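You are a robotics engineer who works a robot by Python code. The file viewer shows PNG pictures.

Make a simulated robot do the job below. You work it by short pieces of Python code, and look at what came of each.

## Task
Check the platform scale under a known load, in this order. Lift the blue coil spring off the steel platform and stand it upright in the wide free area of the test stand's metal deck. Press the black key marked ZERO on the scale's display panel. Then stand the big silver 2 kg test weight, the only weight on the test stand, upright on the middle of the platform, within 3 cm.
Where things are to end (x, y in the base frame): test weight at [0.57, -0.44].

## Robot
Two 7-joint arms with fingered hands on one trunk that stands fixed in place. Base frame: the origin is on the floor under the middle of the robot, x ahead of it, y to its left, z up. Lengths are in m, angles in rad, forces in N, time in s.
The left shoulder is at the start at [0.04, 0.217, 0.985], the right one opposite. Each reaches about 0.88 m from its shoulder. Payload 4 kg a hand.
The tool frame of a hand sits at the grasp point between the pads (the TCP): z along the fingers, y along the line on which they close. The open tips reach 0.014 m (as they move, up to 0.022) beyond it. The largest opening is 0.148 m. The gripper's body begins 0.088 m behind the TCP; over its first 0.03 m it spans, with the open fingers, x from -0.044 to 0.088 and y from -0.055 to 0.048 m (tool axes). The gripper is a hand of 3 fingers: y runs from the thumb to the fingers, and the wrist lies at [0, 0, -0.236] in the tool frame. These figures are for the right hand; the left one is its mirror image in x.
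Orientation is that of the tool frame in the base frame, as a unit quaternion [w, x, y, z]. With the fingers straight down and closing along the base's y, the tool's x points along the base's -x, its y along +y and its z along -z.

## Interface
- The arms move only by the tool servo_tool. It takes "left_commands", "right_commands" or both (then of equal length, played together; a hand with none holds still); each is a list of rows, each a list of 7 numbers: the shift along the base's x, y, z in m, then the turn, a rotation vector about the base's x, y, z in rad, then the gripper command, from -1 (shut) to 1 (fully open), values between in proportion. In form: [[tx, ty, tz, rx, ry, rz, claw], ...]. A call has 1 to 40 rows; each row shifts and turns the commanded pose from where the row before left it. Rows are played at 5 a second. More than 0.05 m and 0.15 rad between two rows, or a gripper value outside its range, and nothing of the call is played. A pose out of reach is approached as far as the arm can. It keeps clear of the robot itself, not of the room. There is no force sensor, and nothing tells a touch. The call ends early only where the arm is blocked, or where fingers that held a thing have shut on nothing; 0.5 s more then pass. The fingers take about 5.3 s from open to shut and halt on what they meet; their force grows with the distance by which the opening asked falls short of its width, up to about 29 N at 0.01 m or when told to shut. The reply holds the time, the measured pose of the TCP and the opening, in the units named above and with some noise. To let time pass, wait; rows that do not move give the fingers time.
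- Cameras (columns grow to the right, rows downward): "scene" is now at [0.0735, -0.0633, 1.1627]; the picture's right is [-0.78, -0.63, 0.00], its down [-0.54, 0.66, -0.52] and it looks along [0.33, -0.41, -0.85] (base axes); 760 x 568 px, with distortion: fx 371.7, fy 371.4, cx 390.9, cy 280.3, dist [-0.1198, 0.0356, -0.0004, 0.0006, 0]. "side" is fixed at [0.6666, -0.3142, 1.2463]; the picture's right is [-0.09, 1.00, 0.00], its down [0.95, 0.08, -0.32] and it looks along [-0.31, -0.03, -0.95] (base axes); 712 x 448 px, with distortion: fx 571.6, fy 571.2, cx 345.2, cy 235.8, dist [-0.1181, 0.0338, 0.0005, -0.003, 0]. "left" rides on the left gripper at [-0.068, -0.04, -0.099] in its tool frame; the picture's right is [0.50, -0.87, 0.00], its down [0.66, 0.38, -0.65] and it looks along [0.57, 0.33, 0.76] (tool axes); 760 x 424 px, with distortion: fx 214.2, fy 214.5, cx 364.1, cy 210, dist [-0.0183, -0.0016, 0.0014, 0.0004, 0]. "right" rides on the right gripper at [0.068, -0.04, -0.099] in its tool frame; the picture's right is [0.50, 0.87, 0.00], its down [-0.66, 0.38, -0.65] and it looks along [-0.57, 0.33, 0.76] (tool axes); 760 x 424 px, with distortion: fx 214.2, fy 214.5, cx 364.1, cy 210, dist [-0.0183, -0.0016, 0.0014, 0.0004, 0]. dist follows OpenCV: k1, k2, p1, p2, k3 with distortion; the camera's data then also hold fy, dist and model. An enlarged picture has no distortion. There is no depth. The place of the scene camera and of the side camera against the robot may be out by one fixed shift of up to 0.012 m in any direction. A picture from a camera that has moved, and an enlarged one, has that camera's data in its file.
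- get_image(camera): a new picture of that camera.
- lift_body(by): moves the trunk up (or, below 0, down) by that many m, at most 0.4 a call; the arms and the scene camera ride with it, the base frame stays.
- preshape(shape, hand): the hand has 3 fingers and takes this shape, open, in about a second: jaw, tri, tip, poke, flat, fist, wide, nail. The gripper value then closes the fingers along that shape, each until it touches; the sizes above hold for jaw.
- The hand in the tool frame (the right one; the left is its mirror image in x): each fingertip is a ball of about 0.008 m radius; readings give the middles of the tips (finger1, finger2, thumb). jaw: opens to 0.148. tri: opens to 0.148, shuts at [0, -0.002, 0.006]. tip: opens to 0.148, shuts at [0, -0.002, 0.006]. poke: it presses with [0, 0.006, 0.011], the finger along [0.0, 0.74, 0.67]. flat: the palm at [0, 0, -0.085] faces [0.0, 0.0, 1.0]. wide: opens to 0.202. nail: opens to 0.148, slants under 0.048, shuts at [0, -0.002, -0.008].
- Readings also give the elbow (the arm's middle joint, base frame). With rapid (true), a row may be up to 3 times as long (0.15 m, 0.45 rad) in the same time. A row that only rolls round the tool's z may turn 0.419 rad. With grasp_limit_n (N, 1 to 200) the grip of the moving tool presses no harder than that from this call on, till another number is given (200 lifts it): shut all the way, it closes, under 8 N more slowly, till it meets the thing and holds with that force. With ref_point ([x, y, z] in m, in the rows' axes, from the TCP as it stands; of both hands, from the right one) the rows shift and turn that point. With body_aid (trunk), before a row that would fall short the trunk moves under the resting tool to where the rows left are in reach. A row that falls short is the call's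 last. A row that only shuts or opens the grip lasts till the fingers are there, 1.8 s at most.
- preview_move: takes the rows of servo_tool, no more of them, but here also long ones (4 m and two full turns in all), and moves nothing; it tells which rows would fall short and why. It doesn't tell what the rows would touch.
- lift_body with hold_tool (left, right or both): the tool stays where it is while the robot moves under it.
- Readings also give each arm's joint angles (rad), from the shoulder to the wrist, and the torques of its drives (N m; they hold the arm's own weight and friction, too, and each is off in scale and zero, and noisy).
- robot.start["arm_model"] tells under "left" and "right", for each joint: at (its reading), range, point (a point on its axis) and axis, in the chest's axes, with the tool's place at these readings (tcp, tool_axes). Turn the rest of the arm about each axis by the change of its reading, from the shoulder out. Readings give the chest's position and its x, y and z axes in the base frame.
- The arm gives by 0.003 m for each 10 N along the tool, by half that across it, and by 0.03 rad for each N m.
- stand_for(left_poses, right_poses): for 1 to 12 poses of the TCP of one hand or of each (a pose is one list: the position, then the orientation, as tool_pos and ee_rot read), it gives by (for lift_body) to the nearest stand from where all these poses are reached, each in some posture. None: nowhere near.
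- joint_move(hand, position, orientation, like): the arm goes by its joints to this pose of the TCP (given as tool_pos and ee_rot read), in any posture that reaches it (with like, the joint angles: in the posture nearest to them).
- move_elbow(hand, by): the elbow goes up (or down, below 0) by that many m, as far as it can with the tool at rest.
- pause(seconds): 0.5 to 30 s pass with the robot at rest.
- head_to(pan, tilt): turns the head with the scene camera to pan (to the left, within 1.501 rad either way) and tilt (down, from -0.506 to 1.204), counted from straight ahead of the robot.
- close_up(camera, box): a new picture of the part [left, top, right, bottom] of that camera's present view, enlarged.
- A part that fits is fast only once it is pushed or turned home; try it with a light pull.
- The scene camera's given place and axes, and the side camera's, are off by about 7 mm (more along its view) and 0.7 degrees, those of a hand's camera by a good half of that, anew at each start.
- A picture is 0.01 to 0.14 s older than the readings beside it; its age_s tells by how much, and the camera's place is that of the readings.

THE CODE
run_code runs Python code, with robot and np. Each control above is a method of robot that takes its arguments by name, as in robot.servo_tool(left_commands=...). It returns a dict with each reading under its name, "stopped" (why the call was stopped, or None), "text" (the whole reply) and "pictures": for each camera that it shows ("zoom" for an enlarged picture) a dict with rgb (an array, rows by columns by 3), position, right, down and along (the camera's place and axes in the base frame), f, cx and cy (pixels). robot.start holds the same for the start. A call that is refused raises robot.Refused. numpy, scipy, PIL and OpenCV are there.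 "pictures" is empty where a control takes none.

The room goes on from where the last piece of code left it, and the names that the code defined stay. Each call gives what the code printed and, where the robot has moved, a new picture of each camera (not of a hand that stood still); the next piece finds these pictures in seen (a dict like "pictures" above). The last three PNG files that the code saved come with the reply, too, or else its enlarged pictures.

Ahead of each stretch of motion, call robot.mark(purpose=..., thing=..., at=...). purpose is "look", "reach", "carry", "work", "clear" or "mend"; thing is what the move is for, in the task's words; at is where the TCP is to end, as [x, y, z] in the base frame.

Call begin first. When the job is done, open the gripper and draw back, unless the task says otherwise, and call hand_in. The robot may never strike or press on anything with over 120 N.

Request:
begin()

```text
The code runs in /workdir/runs/start0.
time: 0.0
left_tool_pos: [0.3135, -0.0074, 0.5466]
left_ee_rot: [-0.001, -0.001, 1.0, 0.0]
left_finger_gap: 0.1479
left_shape: jaw
left_fingertips: [[-0.0712, 0.0403, 0.0056], [0.0708, 0.0414, 0.006], [-0.0004, -0.0828, 0.0057]]
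left_joint angles: [1.215, 0.19, -1.892, 2.005, -2.564, 1.663, -0.155]
left_joint torques: [15.09, -1.61, 5.99, 1.78, 0.08, -0.22, 0.14]
left_elbow: [0.3772, 0.2629, 0.8487]
right_tool_pos: [0.2131, -0.3184, 0.5662]
right_ee_rot: [0.0, -0.002, 1.0, -0.001]
right_finger_gap: 0.1478
right_shape: jaw
right_fingertips: [[0.0704, 0.0409, 0.0057], [-0.0708, 0.0409, 0.0063], [0.0, -0.0825, 0.0057]]
right_joint angles: [0.279, 1.29, -1.016, 2.515, 1.33, -1.693, 0.133]
right_joint torques: [4.45, 11.97, 4.39, 3.49, -0.12, -0.08, 0.1]
right_elbow: [0.0919, -0.5594, 0.8695]
trunk travel left (down, up): [-0.154, 0.351]
chest position: [0.0025, -0.0017, 0.9834]
chest axes: [[1.0, 0.0002, -0.0031], [-0.0002, 1.0, 0.0017], [0.0031, -0.0017, 1.0]]
head pan, tilt: [-0.887, 1.018]
at 0 s; pictures: scene, right, left, side
```

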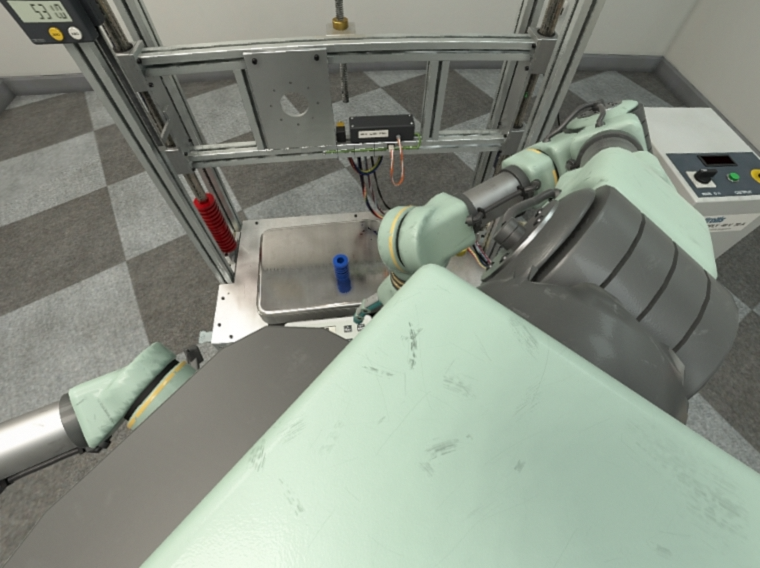

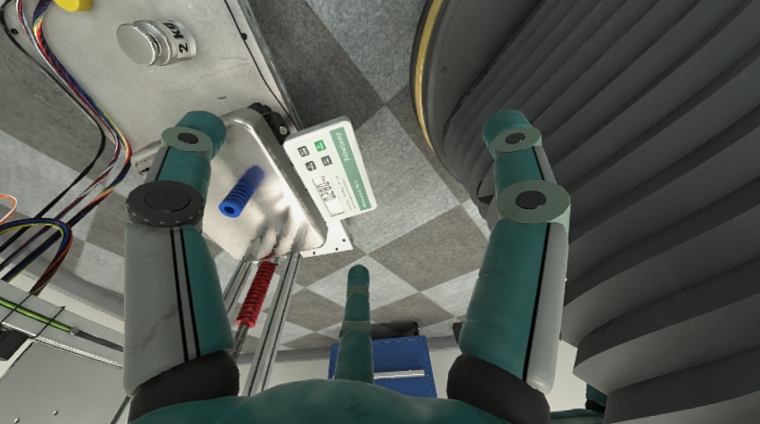

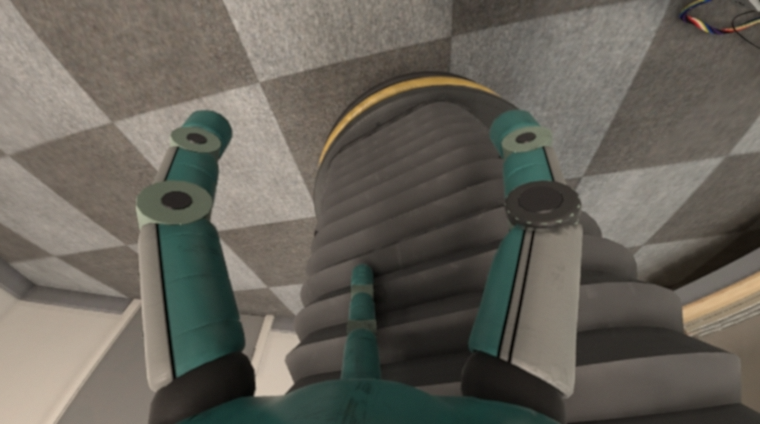

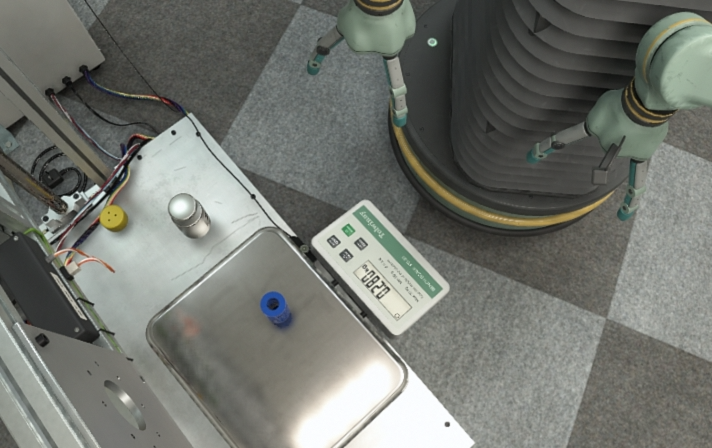

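```python
import cv2
from PIL import Image
print(robot.start.keys())
print(robot.start['arm_model'])
for k,p in robot.start['pictures'].items():
    print(k,{a:(b if a!='rgb' else b.shape) for a,b in p.items()})
z1=robot.close_up(camera='side',box=[290,180,470,350])['pictures']['zoom']
z2=robot.close_up(camera='side',box=[80,130,320,340])['pictures']['zoom']
z3=robot.close_up(camera='right',box=[200,90,400,260])['pictures']['zoom']
print({a:(b if a!='rgb' else b.shape) for a,b in z1.items()})
```

```text
dict_keys(['stopped', 'text', 'time', 'left_tool_pos', 'left_ee_rot', 'left_finger_gap', 'left_shape', 'left_fingertips', 'left_joint angles', 'left_joint torques', 'left_elbow', 'right_tool_pos', 'right_ee_rot', 'right_finger_gap', 'right_shape', 'right_fingertips', 'right_joint angles', 'right_joint torques', 'right_elbow', 'trunk travel left (down, up)', 'chest position', 'chest axes', 'head pan, tilt', 'pictures', 'arm_model'])
{'left': {'at': [1.21423, 0.19094, -1.89141, 2.00469, -2.56354, 1.66382, -0.15499], 'range': [[-1.15192, 2.96706], [-0.40143, 2.56563], [-2.56563, 2.56563], [0.03491, 2.51327], [-2.86234, 2.86234], [-2.86234, 2.86234], [-3.00197, 3.00197]], 'point': [[0.037, 0.1481, 0.0007], [0.037, 0.2182, 0.0006], [0.1379, 0.2389, -0.0367], [0.3752, 0.2593, -0.1344], [0.3715, 0.1704, -0.1642], [0.3086, -0.0044, -0.1983], [0.3088, -0.0046, -0.2533]], 'axis': [[0.0, -1.0, 0.0017], [0.3462, 0.0016, 0.9381], [-0.9211, -0.1892, 0.3403], [-0.3847, 0.3079, -0.8702], [0.333, 0.9255, 0.1803], [0.8529, 0.1354, 0.5043], [-0.0051, 0.0021, 1.0]], 'slides': [False, False, False, False, False, False, False], 'tcp': [0.3098, -0.0049, -0.434], 'tool_axes': [[-1.0, -0.0008, -0.0051], [-0.0007, 1.0, -0.0021], [0.0051, -0.0021, -1.0]]}, 'right': {'at': [0.27855, 1.28997, -1.01561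, 2.51589, 1.32977, -1.69297, 0.13317], 'range': [[-1.15192, 2.96706], [-0.40143, 2.56563], [-2.56563, 2.56563], [0.03491, 2.51327], [-2.86234, 2.86234], [-2.86234, 2.86234], [-3.00197, 3.00197]], 'point': [[0.037, -0.1447, 0.0012], [0.037, -0.2149, 0.0013], [0.0454, -0.3202, -0.0277], [0.0871, -0.5589, -0.1145], [0.139, -0.4887, -0.1489], [0.2083, -0.3156, -0.179], [0.2086, -0.3157, -0.234]], 'axis': [[0.0, -1.0, 0.0017], [-0.9606, -0.0005, -0.2779], [0.077, -0.9613, -0.2646], [0.6756, -0.1449, 0.7229], [0.3671, 0.9164, -0.1593], [0.8609, 0.1148, -0.4956], [0.0056, -0.0028, -1.0]], 'slides': [False, False, False, False, False, False, False], 'tcp': [0.2096, -0.3162, -0.4147], 'tool_axes': [[-1.0, -0.0013, -0.0056], [-0.0013, 1.0, -0.0028], [0.0056, -0.0028, -1.0]]}}
scene {'position': array([ 0.0735, -0.0633,  1.1627]), 'right': array([-0.7751, -0.6319,  0.0013]), 'down': array([-0.5393,  0.6604, -0.5224]), 'along': array([ 0.3292, -0.4056, -0.8527]), 'f': 371.7, 'cx': 390.9, 'cy': 280.3, 'fy': 371.4, 'dist': array([-0.1198,  0.0356, -0.0004,  0.0006,  0.    ]), 'model': 'radial', 'age_s': 0.113, 'rgb': (568, 760, 3)}
right {'position': array([ 0.1431, -0.3576,  0.6656]), 'right': array([-0.5013,  0.8653,  0.0009]), 'down': array([0.6552, 0.3789, 0.6535]), 'along': array([ 0.5651,  0.3282, -0.7569]), 'f': 214.2, 'cx': 364.1, 'cy': 210.0, 'fy': 214.5, 'dist': array([-0.0183, -0.0016,  0.0014,  0.0004,  0.    ]), 'model': 'radial', 'age_s': 0.102, 'rgb': (424, 760, 3)}
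left {'position': array([ 0.3808, -0.0456,  0.6466]), 'right': array([-4.997e-01, -8.662e-01, -8.000e-04]), 'down': array([-0.6542,  0.3767,  0.6558]), 'along': array([-0.5677,  0.3282, -0.755 ]), 'f': 214.2, 'cx': 364.1, 'cy': 210.0, 'fy': 214.5, 'dist': array([-0.0183, -0.0016,  0.0014,  0.0004,  0.    ]), 'model': 'radial', 'age_s': 0.103, 'rgb': (424, 760, 3)}
side {'position': array([ 0.6666, -0.3142,  1.2463]), 'right': array([-0.0864,  0.9963,  0.    ]), 'down': array([ 0.9453,  0.082 , -0.3156]), 'along': array([-0.3145, -0.0273, -0.9489]), 'f': 571.6, 'cx': 345.2, 'cy': 235.8, 'fy': 571.2, 'dist': array([-0.1181,  0.0338,  0.0005, -0.003 ,  0.    ]), 'model': 'radial', 'age_s': 0.1, 'rgb': (448, 712, 3)}
{'position': array([ 0.6666, -0.3142,  1.2463]), 'right': array([-0.0864,  0.9963,  0.    ]), 'down': array([ 0.9453,  0.082 , -0.3156]), 'along': array([-0.3145, -0.0273, -0.9489]), 'f': 1493.0, 'cx': 263.1, 'cy': 147.0, 'age_s': 0.1, 'rgb': (449, 712, 3)}
at 0 s; pictures: 002_zoom.png, 003_zoom.png, 004_zoom.png
```

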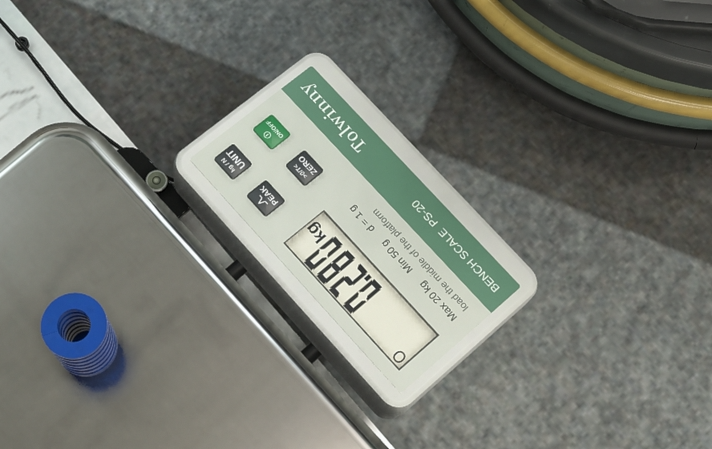

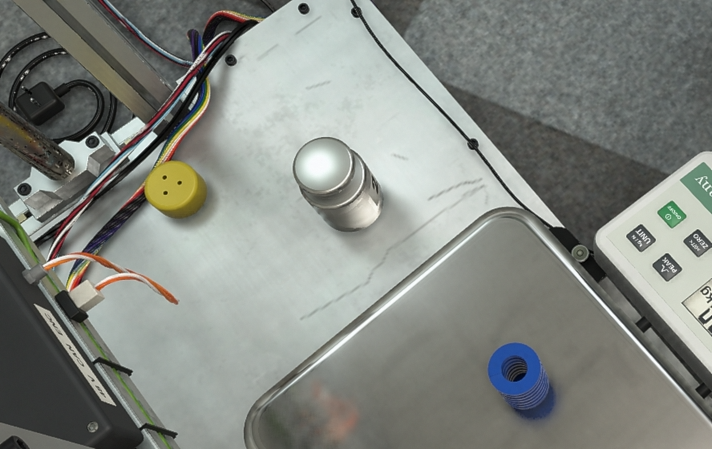

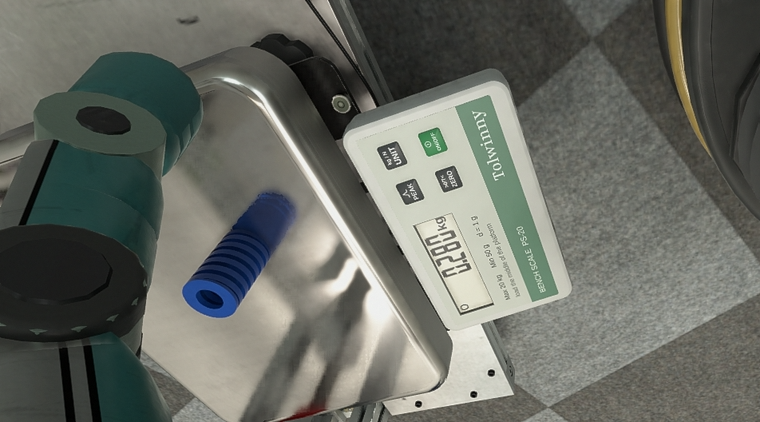

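```python
def ray(p,uv):
    u,v=uv
    if 'dist' in p and p.get('dist') is not None:
        K=np.array([[p['f'],0,p['cx']],[0,p.get('fy',p['f']),p['cy']],[0,0,1]])
        x,y=cv2.undistortPointsIter(np.array([[[u,v]]],float),K,np.array(p['dist']),None,None,(cv2.TERM_CRITERIA_COUNT|cv2.TERM_CRITERIA_EPS,100,1e-9))[0,0]
    else:
        x=(u-p['cx'])/p['f']; y=(v-p['cy'])/p.get('fy',p['f'])
    d=np.array(p['along'])+x*np.array(p['right'])+y*np.array(p['down'])
    return np.array(p['position']),d/np.linalg.norm(d)
def proj(p,X):
    d=np.array(X)-p['position']
    x,y,z=d@p['right'],d@p['down'],d@p['along']
    x/=z;y/=z
    if 'dist' in p:
        k1,k2,p1,p2,k3=p['dist'];r=x*x+y*y
        s=1+k1*r+k2*r*r
        x,y=x*s+2*p1*x*y+p2*(r+2*x*x),y*s+p1*(r+2*y*y)+2*p2*x*y
    return np.array([p['cx']+p['f']*x,p['cy']+p.get('fy',p['f'])*y])
def tri(*obs):
    A=np.zeros((3,3));b=np.zeros(3);rs=[]
    for p,uv in obs:
        o,d=ray(p,uv);M=np.eye(3)-np.outer(d,d);A+=M;b+=M@o;rs.append((o,M))
    X=np.linalg.solve(A,b)
    return X.round(4),[round(float(np.linalg.norm(M@(X-o))),4) for o,M in rs]
def onz(p,uv,z):
    o,d=ray(p,uv);return (o+d*(z-o[2])/d[2]).round(4)
z4=robot.close_up(camera='scene',box=[200,190,440,370])['pictures']['zoom']
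z5=robot.close_up(camera='right',box=[40,0,260,120])['pictures']['zoom']
z6=robot.close_up(camera='scene',box=[100,0,620,390])['pictures']['zoom']
print('spring top',tri((z1,(74,326)),(z3,(210,298))))
print('zero',tri((z1,(305,167)),(z3,(449,180))))
print('onoff',tri((z1,(272,132)),(z3,(431,142))))
print('unit',tri((z1,(233,162)),(z3,(393,155))))
print('peak',tri((z1,(266,198)),(z3,(411,192))))
print('level',tri((z1,(156,181)),(z3,(341,104))))
```

```text
spring top (array([ 0.496 , -0.4442,  0.362 ]), [0.0013, 0.0013])
zero (array([ 0.3581, -0.3156,  0.2786]), [0.0032, 0.0032])
onoff (array([ 0.3349, -0.3404,  0.2788]), [0.0036, 0.0036])
unit (array([ 0.3591, -0.3636,  0.2807]), [0.0022, 0.0022])
peak (array([ 0.3827, -0.3393,  0.281 ]), [0.0024, 0.0024])
level (array([ 0.3632, -0.418 ,  0.2352]), [0.0013, 0.0013])
at 0 s; pictures: 005_zoom.png, 006_zoom.png, 007_zoom.png
```

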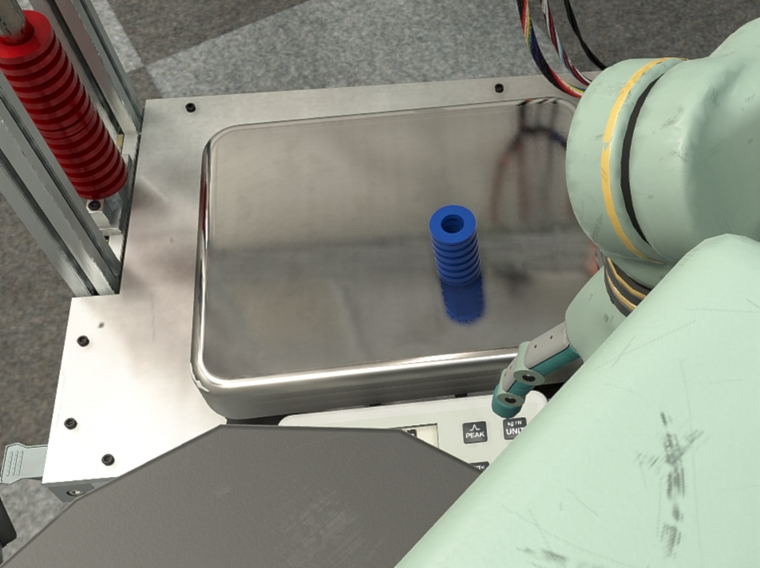

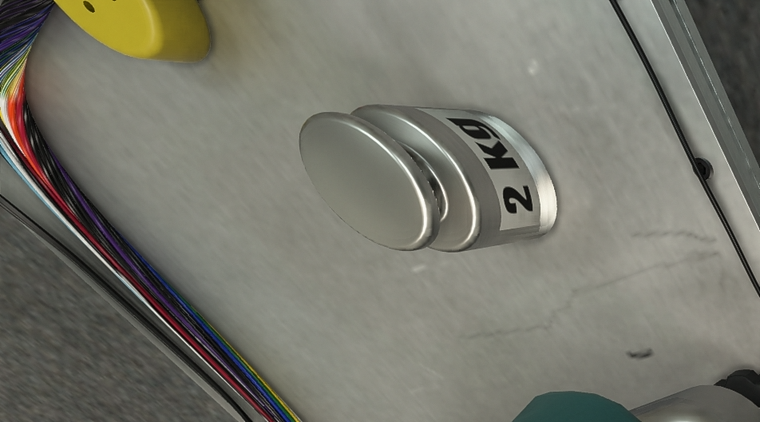

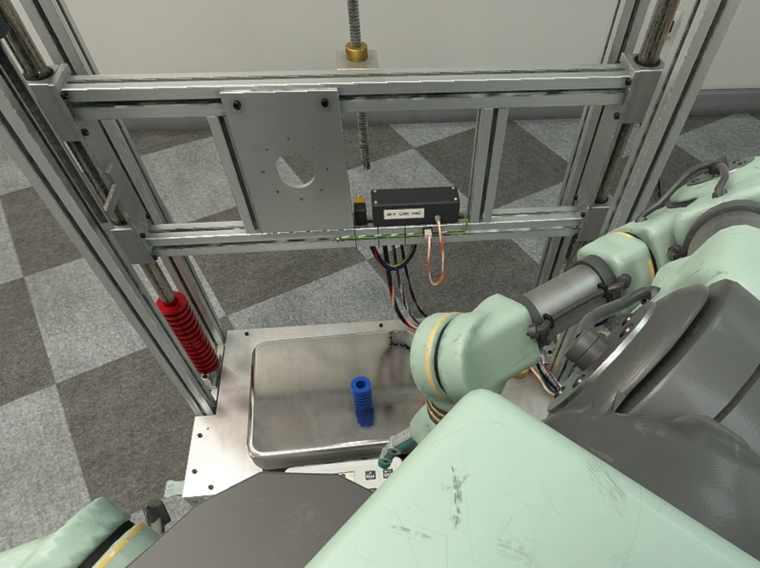

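```python
S=robot.start['pictures']
print('spring top',tri((z1,(74,326)),(z3,(210,298)),(z4,(453,223))))
print('spring top side/scene',tri((z1,(74,326)),(z4,(453,223))))
print('spring top right/scene',tri((z3,(210,298)),(z4,(453,223))))
print('peak',tri((z1,(266,198)),(z3,(411,192)),(z4,(475,432))))
print('peak',tri((z3,(411,192)),(z4,(475,432))))
print('weight top',tri((z2,(322,164)),(z5,(364,182))))
z7=robot.close_up(camera='side',box=[0,200,250,448])['pictures']['zoom']
z8=robot.close_up(camera='scene',box=[230,40,470,220])['pictures']['zoom']
z9=robot.close_up(camera='right',box=[0,170,250,424])['pictures']['zoom']
```

```text
spring top (array([ 0.5077, -0.4331,  0.3606]), [0.0151, 0.0155, 0.029])
spring top side/scene (array([ 0.5079, -0.4208,  0.3824]), [0.0203, 0.0203])
spring top right/scene (array([ 0.5712, -0.4541,  0.2891]), [0.0127, 0.0127])
peak (array([ 0.3938, -0.3264,  0.2738]), [0.0166, 0.0159, 0.0304])
peak (array([ 0.4581, -0.3348,  0.1551]), [0.0033, 0.0033])
weight top (array([ 0.3186, -0.6402,  0.2854]), [0.0027, 0.0027])
at 0 s; pictures: 008_zoom.png, 009_zoom.png, 010_zoom.png
```

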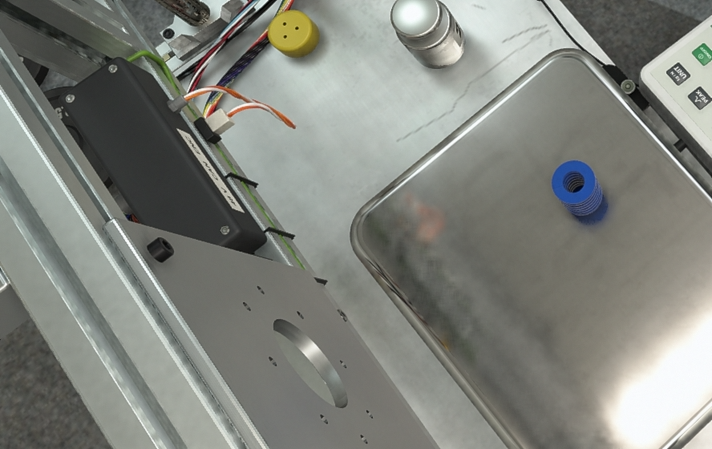

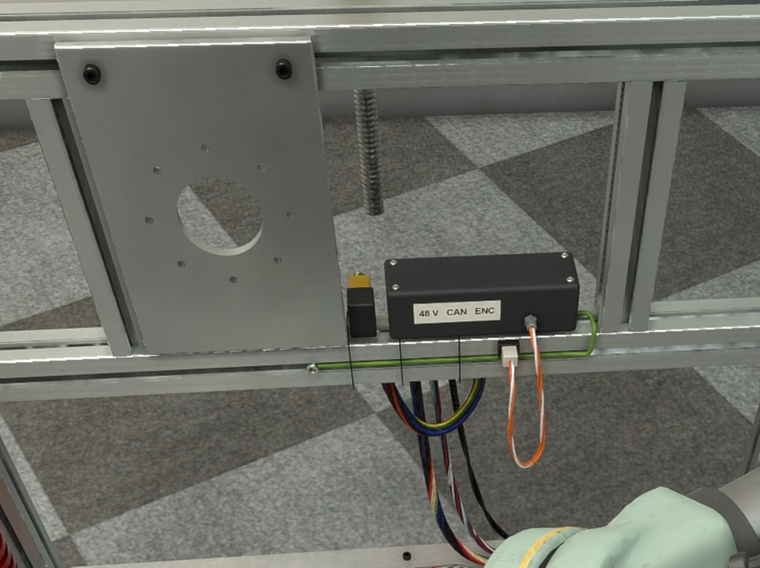

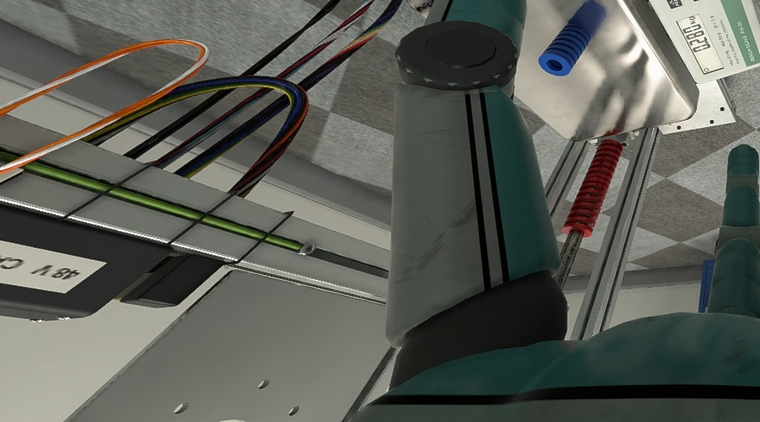

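```python
from scipy.spatial.transform import Rotation as Rot
def Rq(q): return Rot.from_quat([q[1],q[2],q[3],q[0]])
def tips(r,h):
    return np.array(r[h+'_tool_pos'])+Rq(r[h+'_ee_rot']).apply(np.array(r[h+'_fingertips']))
def draw(p,pts,name,rad=3):
    im=np.ascontiguousarray(p['rgb']).copy()
    for X in pts:
        u,v=proj(p,X)
        if abs(u)<5000 and abs(v)<5000: cv2.circle(im,(int(round(u)),int(round(v))),rad,(255,0,0),1)
    Image.fromarray(im).save(name)
T=np.vstack([tips(robot.start,'right'),tips(robot.start,'left')]);print(T)
za=robot.close_up(camera='side',box=[280,20,450,140])['pictures']['zoom']
zb=robot.close_up(camera='side',box=[500,110,680,230])['pictures']['zoom']
zc=robot.close_up(camera='scene',box=[320,270,420,345])['pictures']['zoom']
draw(za,T,'a.png');draw(zb,T,'b.png');draw(zc,T,'c.png')
for z in (za,zb,zc): print([proj(z,t).round(1) for t in T], z['f'])
```

```text
[[ 0.14253699 -0.27779341  0.56041849]
 [ 0.28373586 -0.27722981  0.55981793]
 [ 0.21343002 -0.40091057  0.56066501]
 [ 0.38460792  0.03304231  0.54085769]
 [ 0.24260548  0.03385831  0.54074169]
 [ 0.3140542  -0.09019905  0.54089905]]
[array([487.4,  98.1]), array([468. , 415.6]), array([159. , 228.4]), array([1299.8,  753. ]), array([1276.3,  407.3]), array([955.9, 550.1])] 2058.9
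[array([-344. , -216.6]), array([-363. ,   95.8]), array([-667.1,  -88.4]), array([455.5, 427.9]), array([432.4,  87.7]), array([117.1, 228.2])] 2026.2
[array([902.1, 685.4]), array([419.6, 328.8]), array([955.5, 142.2]), array([-884.7, 1115. ]), array([-447.9, 1598.1]), array([-227.2,  875.3])] 2789.7
at 0 s; pictures: a.png, b.png, c.png
```

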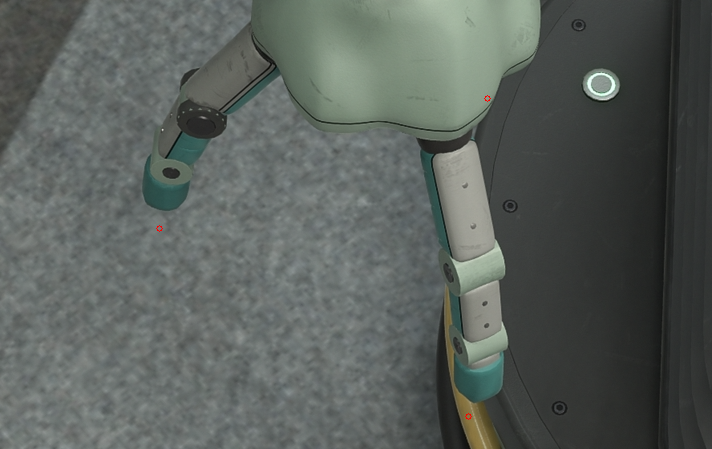

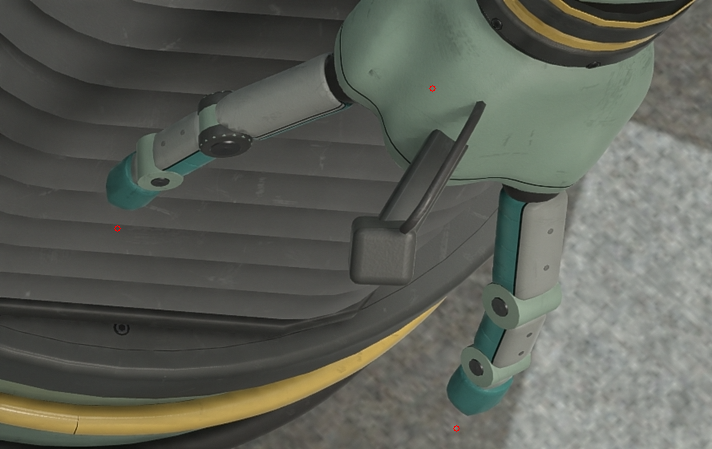

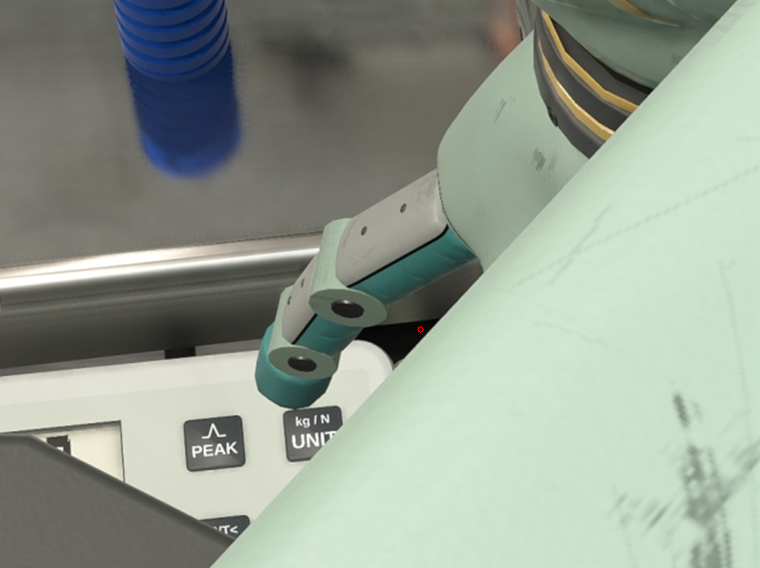

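```python
from scipy.optimize import least_squares
for z in (z1,z2,z7,za,zb,S['side']): z['cam']='side'
for z in (z4,z6,z8,zc,S['scene']): z['cam']='scene'
for z in (z3,z5,z9,S['right']): z['cam']='right'
OBS={
'spring0':[(z1,(74,326)),(z3,(210,298)),(z4,(453,223))],
'peak':[(z1,(266,198)),(z3,(411,192)),(zc,(215,443))],
'unit':[(z1,(233,162)),(z3,(393,155)),(zc,(313,434))],
'zero':[(z1,(305,167)),(z3,(449,180))],
'onoff':[(z1,(272,132)),(z3,(431,142))],
'level':[(z1,(156,181)),(z3,(341,104))],
'wtop0':[(z2,(322,164)),(z5,(364,182))],
'bs1':[(z7,(112,69)),(z8,(569,280))],
'bs2':[(z7,(69,98)),(z8,(565,255))],
'bs3':[(z7,(224,230)),(z8,(394,288))],
'pbolt':[(z7,(163,247)),(z8,(284,69))],
'gscrew':[(z7,(342,315)),(z8,(313,369)),(z9,(308,249))],
'oloop':[(z7,(294,126)),(z8,(526,465)),(z9,(205,52))],
'h1':[(z9,(181,408)),(z8,(277,260))],
'h2':[(z9,(263,384)),(z8,(233,280))],
'h3':[(z9,(294,410)),(z8,(181,264))],
'db1':[(z3,(491,373)),(z4,(108,460)),(S['side'],(447,424))],
'db2':[(z3,(476,394)),(z4,(70,423))],
'db3':[(z3,(418,404)),(z4,(83,341))],
'db4':[(z2,(472,144)),(z5,(703,168))],
}
KNOWN=[(za,(165,190),T[2],0.003),(za,(479,382),T[1],0.003),(zb,(127,191),T[5],0.003),(zb,(471,394),T[3],0.003),(zc,(292,378),T[1],0.003)]
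CAMS=['side','scene','right'];COR={c:np.zeros(6) for c in CAMS}
def corr(p,c=None):
    c=COR[p['cam']] if c is None else c
    M=np.array([p['right'],p['down'],p['along']]).T
    U,_,Vt=np.linalg.svd(M);M=U@Vt
    q=dict(p);q['position']=np.array(p['position'])+M@c[:3]
    M2=M@Rot.from_rotvec(c[3:]).as_matrix()
    q['right'],q['down'],q['along']=M2.T
    return q
def BA(verbose=True):
    names=list(OBS)
    x0=np.concatenate([COR[c] for c in CAMS]+[tri(*[(corr(p),uv) for p,uv in OBS[n]])[0] for n in names])
    def f(x,det=False):
        cs={c:x[6*i:6*i+6] for i,c in enumerate(CAMS)};r=[];D={}
        cache={}
        def cp(p):
            if id(p) not in cache: cache[id(p)]=corr(p,cs[p['cam']])
            return cache[id(p)]
        for c in CAMS:
            s=(0.004,0.007) if c=='right' else (0.011,0.014)
            r+=list(cs[c][:3]/s[0])+list(cs[c][3:]/s[1])
        for i,n in enumerate(names):
            X=x[18+3*i:21+3*i];D[n]=[]
            for p,uv in OBS[n]:
                q=cp(p);d=(X-q['position'])@q['along']
                e=(proj(q,X)-uv)/q['f']*d
                sg=np.hypot(0.0007,1.0*d/q['f'])
                r+=list(e/sg);D[n].append(round(float(np.linalg.norm(e))*1000,1))
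        D['known']=[]
        for p,uv,X,s in KNOWN:
            q=cp(p);d=(X-q['position'])@q['along']
            e=(proj(q,X)-uv)/q['f']*d;r+=list(e/s);D['known'].append(round(float(np.linalg.norm(e))*1000,1))
        return D if det else np.array(r)
    sol=least_squares(f,x0,loss='soft_l1',f_scale=2.0)
    for i,c in enumerate(CAMS): COR[c]=sol.x[6*i:6*i+6]
    cov=np.linalg.pinv(sol.jac.T@sol.jac);sd=np.sqrt(np.diag(cov))
    P={n:sol.x[18+3*i:21+3*i] for i,n in enumerate(names)}
    if verbose:
        D=f(sol.x,True)
        for c in CAMS: print(c,COR[c].round(4))
        for i,n in enumerate(names): print(n,P[n].round(4),(sd[18+3*i:21+3*i]*1000).round(1),D[n])
        print(D['known'])
    return P
P=BA()
draw(corr(S['right']),T[:3],'a.png')
print([proj(corr(S['right']),t) for t in T[:3]],[proj((S['right']),t) for t in T[:3]])
```

```text
side [-0.0043  0.0036  0.0011 -0.0122  0.0008 -0.0001]
scene [ 0.013  -0.0065  0.013   0.0061  0.0238 -0.0093]
right [ 0.0026  0.0008  0.0004  0.0001 -0.0009 -0.0002]
spring0 [ 0.5092 -0.4465  0.3512] [2.8 2.7 4.9] [0.4, 0.3, 0.6]
peak [ 0.394  -0.3391  0.2625] [2.6 2.3 5.6] [0.3, 0.5, 0.2]
unit [ 0.3702 -0.364   0.261 ] [2.7 2.4 5.7] [0.2, 0.2, 0.2]
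zero [ 0.3688 -0.3145  0.2593] [2.7 2.3 5.7] [0.0, 0.0]
onoff [ 0.3451 -0.3401  0.258 ] [2.7 2.4 5.8] [0.8, 0.9]
level [ 0.3744 -0.4203  0.2129] [3.  2.9 6.4] [0.1, 0.1]
wtop0 [ 0.3278 -0.6494  0.266 ] [3.3 4.5 6.1] [0.2, 0.1]
bs1 [ 0.5085 -0.7233  0.6185] [3.4 4.4 4.3] [0.4, 0.5]
bs2 [ 0.5305 -0.7462  0.6191] [3.6 4.7 4.5] [0.0, 0.1]
bs3 [ 0.6073 -0.6237  0.6187] [3.5 3.8 4.3] [0.8, 1.0]
pbolt [ 0.6345 -0.5642  0.7949] [3.8 3.6 4.1] [0.3, 0.4]
gscrew [ 0.6503 -0.563   0.5534] [3.5 3.4 4.3] [0.2, 0.7, 0.4]
oloop [ 0.5027 -0.663   0.4659] [3.2 4.  4.5] [1.2, 4.0, 0.8]
h1 [ 0.657  -0.5511  0.6576] [4.3 3.9 4. ] [0.2, 0.3]
h2 [ 0.6815 -0.5258  0.643 ] [4.4 3.8 4.1] [0.4, 0.6]
h3 [ 0.7075 -0.5011  0.6571] [4.6 3.7 4.2] [0.1, 0.1]
db1 [ 0.6701 -0.1301  0.1693] [4.3 3.2 7.1] [0.7, 0.7, 1.6]
db2 [ 0.7265 -0.1298  0.1694] [6.  3.5 8.1] [2.2, 1.1]
db3 [ 0.7919 -0.1938  0.1673] [6.9 3.6 8.4] [0.8, 0.4]
db4 [ 0.2606 -0.5406  0.1678] [3.4 4.1 7.8] [0.4, 0.2]
[1.2, 1.0, 1.1, 1.5, 0.2]
[array([498.64419399, 130.03889936]), array([360.03390484, 270.85009131]), array([212.15853334, 129.92089727])] [array([503.15409998, 132.03807448]), array([362.89635137, 271.6686195 ]), array([217.53140775, 131.74947558])]
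at 0 s; pictures: a.png
```

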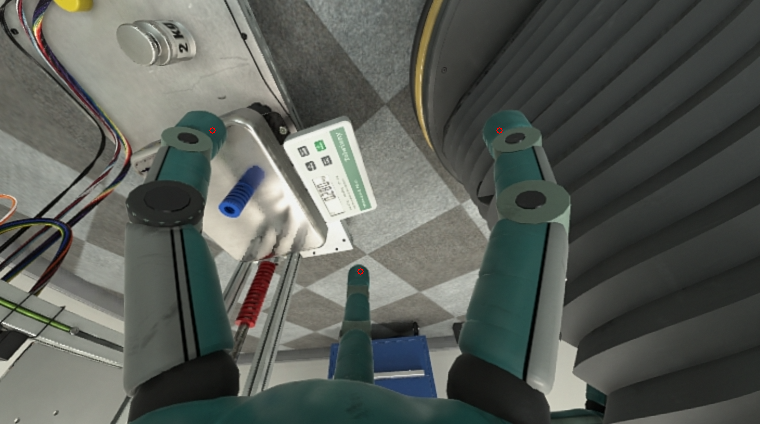

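```python
def zoom(cam,box):
    z=robot.close_up(camera=cam,box=[int(b) for b in box])['pictures']['zoom'];z['cam']=cam;return z
w1=zoom('side',[140,180,240,250]);w2=zoom('right',[100,5,220,80]);s1=zoom('right',[195,155,305,225])
```

```text
at 0 s; pictures: 014_zoom.png, 015_zoom.png, 016_zoom.png
```

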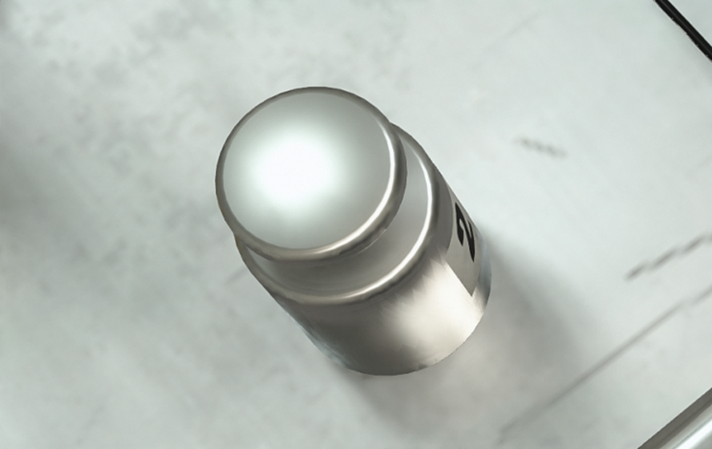

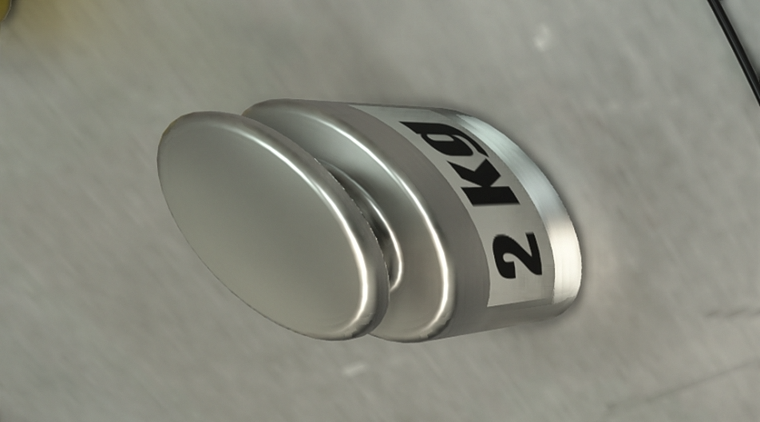

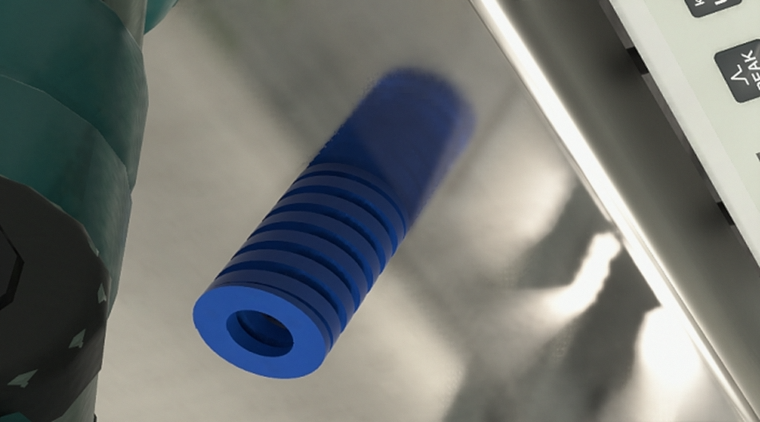

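```python
def circ(c,r,z,n=120):
    a=np.linspace(0,2*np.pi,n);return np.c_[c[0]+r*np.cos(a),c[1]+r*np.sin(a),np.full(n,z)]
def drawl(p,curves,name):
    im=np.ascontiguousarray(p['rgb']).copy();q=corr(p)
    cols=[(255,0,0),(0,255,0),(255,255,0),(255,0,255),(0,255,255)]
    for i,C in enumerate(curves):
        uv=np.array([proj(q,X) for X in C]);cv2.polylines(im,[np.round(uv*16).astype(np.int32)],False,cols[i%5],1,cv2.LINE_AA,4)
    Image.fromarray(im).save(name)
def fitc(obs,x0,fixc=None,fixr=None):
    def f(x):
        c=x[:2] if fixc is None else fixc; r=x[3] if fixr is None else fixr
        out=[]
        for p,uvs in obs:
            q=corr(p)
            for uv in uvs:
                o,d=ray(q,uv);X=o+d*(x[2]-o[2])/d[2];out.append(np.linalg.norm(X[:2]-c)-r)
        return np.array(out)
    s=least_squares(f,x0);return s.x.round(4),np.abs(s.fun).max().round(4)
k=fitc([(w1,[(216,175),(240,118),(305,87),(360,97),(232,225)]),(w2,[(157,160),(200,112),(190,242),(250,305),(320,338)])],[.328,-.649,.266,.026]);print('knob',k)
b=fitc([(w1,[(385,375),(440,361),(480,322),(491,280),(340,363)]),(w2,[(582,265),(565,200),(520,143),(470,115),(570,305)])],[.328,-.649,.16,.03]);print('base',b)
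sp=fitc([(s1,[(193,315),(225,286),(290,305),(326,350),(290,378),(230,362)]),(z1,[(41,326),(74,293),(107,326),(74,359)]),(z4,[(429,223),(453,205),(477,223),(453,242)])],[.509,-.446,.351,.02]);print('spring',sp)
sb=fitc([(s1,[(335,163),(375,180),(405,215)]),(zc,[(178,81),(140,69),(220,62)])],[.509,-.446,.27,.02],sp[0][:2],sp[0][3]);print('spring base',sb)
c=k[0][:2]
cur=[circ(c,k[0][3],k[0][2]),circ(b[0][:2],b[0][3],b[0][2]),circ(c,b[0][3],b[0][2]+0.075),circ(c,k[0][3],k[0][2]-0.008),circ(c,0.018,b[0][2]+0.08)]
drawl(w1,cur,'a.png');drawl(w2,cur,'b.png');drawl(s1,[circ(sp[0][:2],sp[0][3],sp[0][2]),circ(sp[0][:2],sp[0][3],sb[0][2])],'c.png')
```

```text
knob (array([ 0.3284, -0.6481,  0.2659,  0.0265]), np.float64(0.0003))
base (array([ 0.3282, -0.6484,  0.1649,  0.0304]), np.float64(0.0007))
spring (array([ 0.5091, -0.4463,  0.3521,  0.0199]), np.float64(0.001))
spring base (array([ 0.509 , -0.4232,  0.2825,  0.02  ]), np.float64(0.0011))
at 0 s; pictures: a.png, b.png, c.png
```

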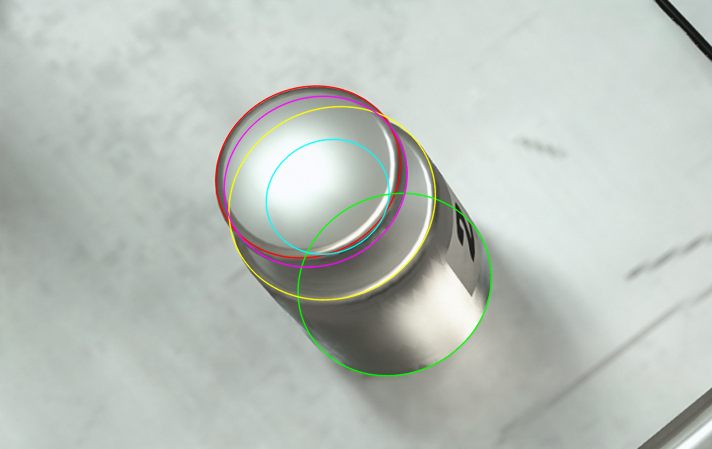

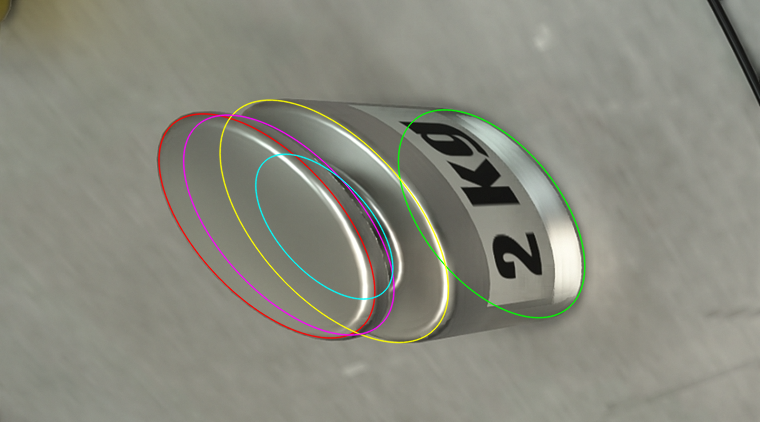

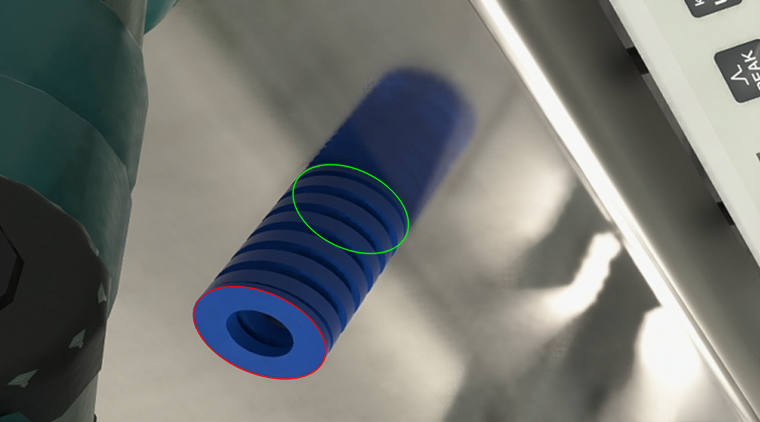

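```python
rf=fitc([(s1,[(405,68),(440,78),(470,105)]),(zc,[(190,177),(160,168),(225,162)])],[.509,-.446,.2,.02],sp[0][:2],sp[0][3]);print('reflection',rf,(rf[0][2]+sp[0][2])/2)
U=np.array([1,1,0])/2**.5;V=np.array([1,-1,0])/2**.5
def uv2(u,v,z): return U*u+V*v+np.array([0,0,z])
def ortho(p,z,name,ur=(-0.6,0.45),vr=(0.35,1.05),res=0.001):
    q=corr(p)
    us=np.arange(ur[1],ur[0],-res);vs=np.arange(vr[1],vr[0],-res)
    UU,VV=np.meshgrid(us,vs);X=UU[...,None]*U+VV[...,None]*V+np.array([0,0,z])
    m=proj(q,X.reshape(-1,3)).astype(np.float32)
    im=cv2.remap(p['rgb'],m[0].reshape(UU.shape),m[1].reshape(UU.shape),cv2.INTER_CUBIC)
    for u in np.arange(-0.6,0.5,0.1):
        x=int(round((ur[1]-u)/res));cv2.line(im,(x,0),(x,im.shape[0]),(255,0,0),1);cv2.putText(im,'%.1f'%u,(x+2,12),0,0.4,(255,255,0))
    for v in np.arange(0.3,1.1,0.1):
        y=int(round((vr[1]-v)/res));cv2.line(im,(0,y),(im.shape[1],y),(255,0,0),1);cv2.putText(im,'%.1f'%v,(2,y-2),0,0.4,(255,255,0))
    Image.fromarray(im).save(name)
ortho(S['side'],0.164,'a.png');ortho(S['side'],0.278,'b.png');ortho(S['scene'],0.278,'c.png')
```

```text
reflection (array([ 0.509 , -0.446 ,  0.2125,  0.02  ]), np.float64(0.0012)) 0.2823
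at 0 s; pictures: a.png, b.png, c.png
```

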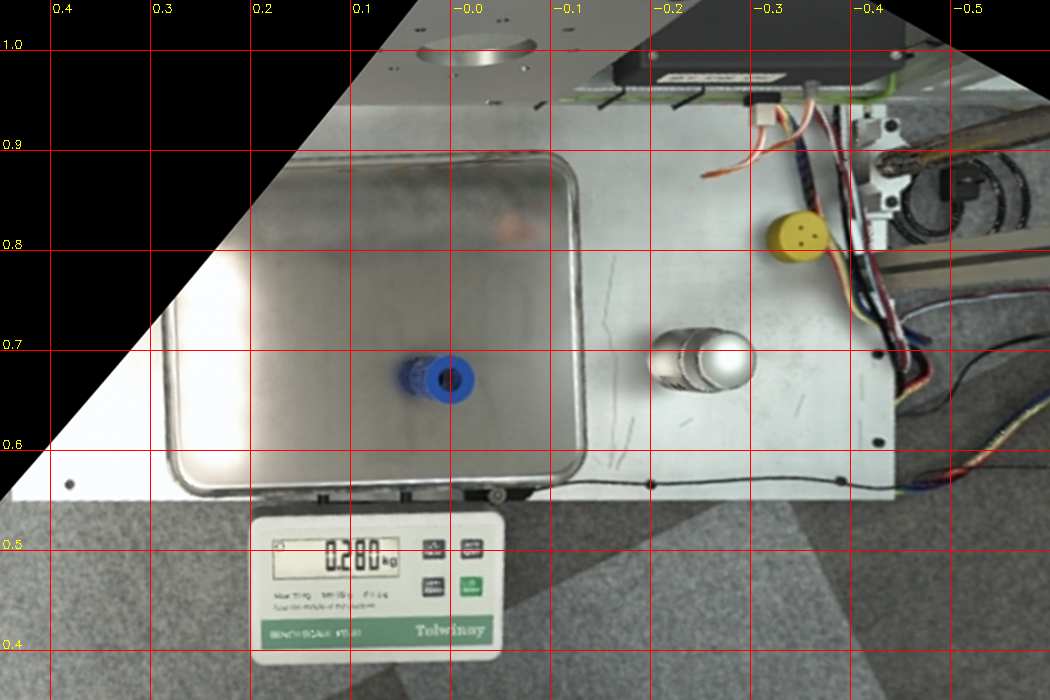

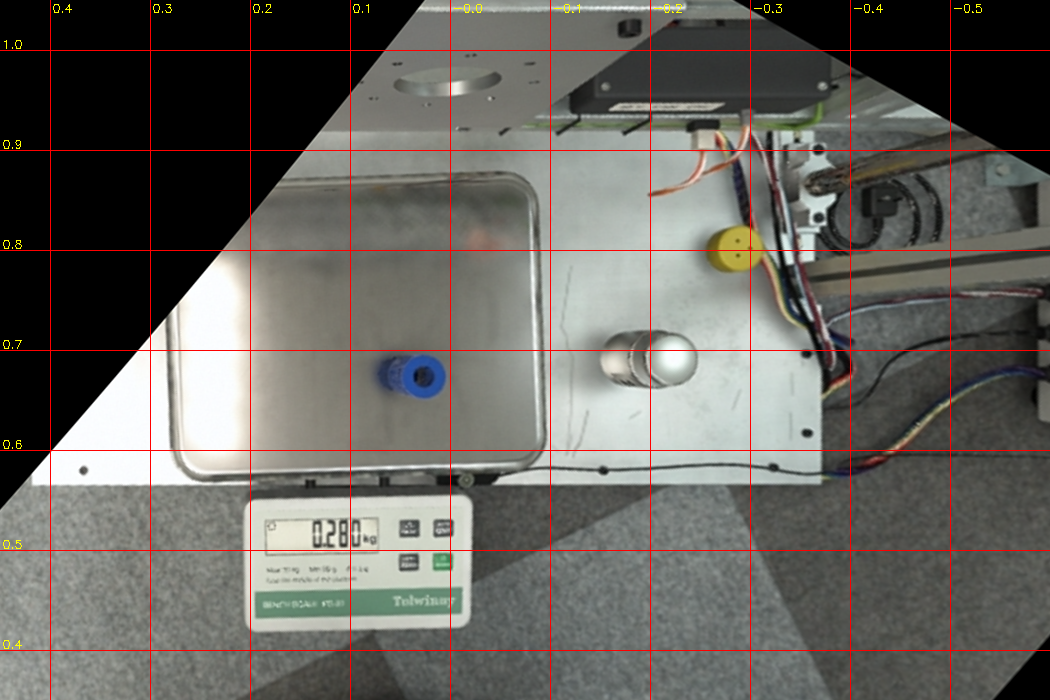

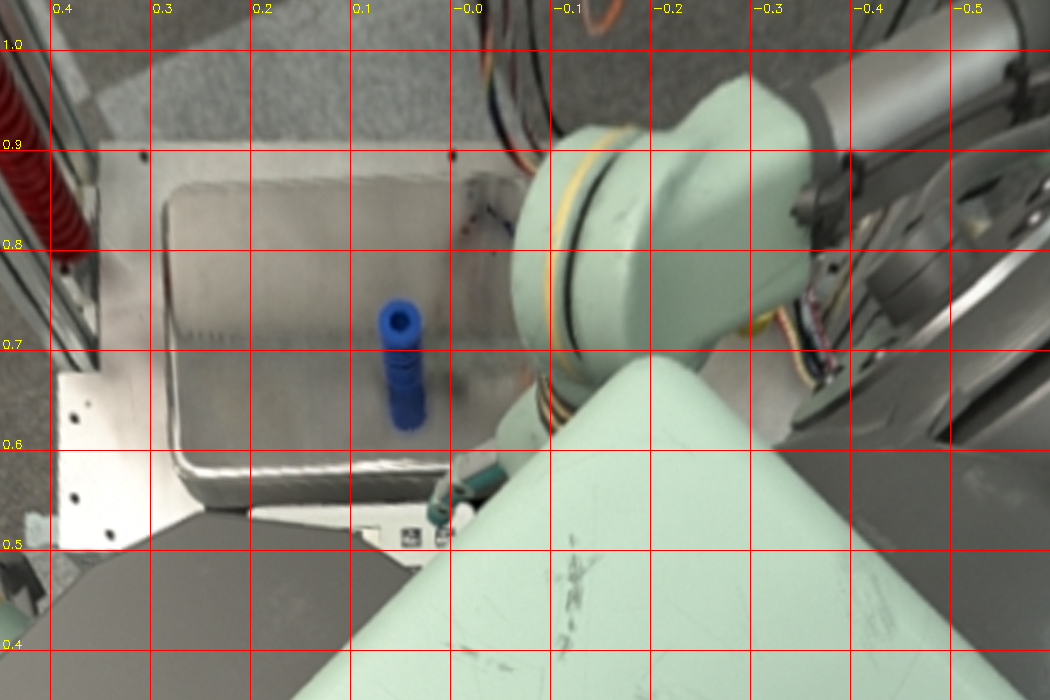

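```python
R0=Rq([0,0,1,0])
def Ryaw(deg): return Rot.from_euler('z',deg,degrees=True)*R0
def q4(R):
    x,y,z,w=R.as_quat();return [float(w),float(x),float(y),float(z)]
SP=uv2(-0.33,0.64,0.212);print(SP)
poses=[[0.509,-0.446,0.33]+q4(Ryaw(0)),list(map(float,SP))+q4(Ryaw(-45)),[0.369,-0.3145,0.27]+q4(Ryaw(0)),[0.328,-0.648,0.225]+q4(Ryaw(-10)),[0.575,-0.443,0.345]+q4(Ryaw(10)),[0.575,-0.443,0.42]+q4(Ryaw(10))]
print(robot.stand_for(right_poses=poses)['text'])
for p in poses: print(np.round(p,3),robot.stand_for(right_poses=[p])['text'])
```

```text
[ 0.2192031  -0.68589358  0.212     ]
by: None
[ 0.509 -0.446  0.33   0.     0.     1.     0.   ] by: -0.1
[ 0.219 -0.686  0.212  0.     0.383  0.924  0.   ] by: None
[ 0.369 -0.314  0.27   0.     0.     1.     0.   ] by: -0.1
[ 0.328 -0.648  0.225  0.     0.087  0.996  0.   ] by: None
[ 0.575 -0.443  0.345  0.    -0.087  0.996  0.   ] by: None
[ 0.575 -0.443  0.42   0.    -0.087  0.996  0.   ] by: None
at 0 s; pictures: scene, side
```

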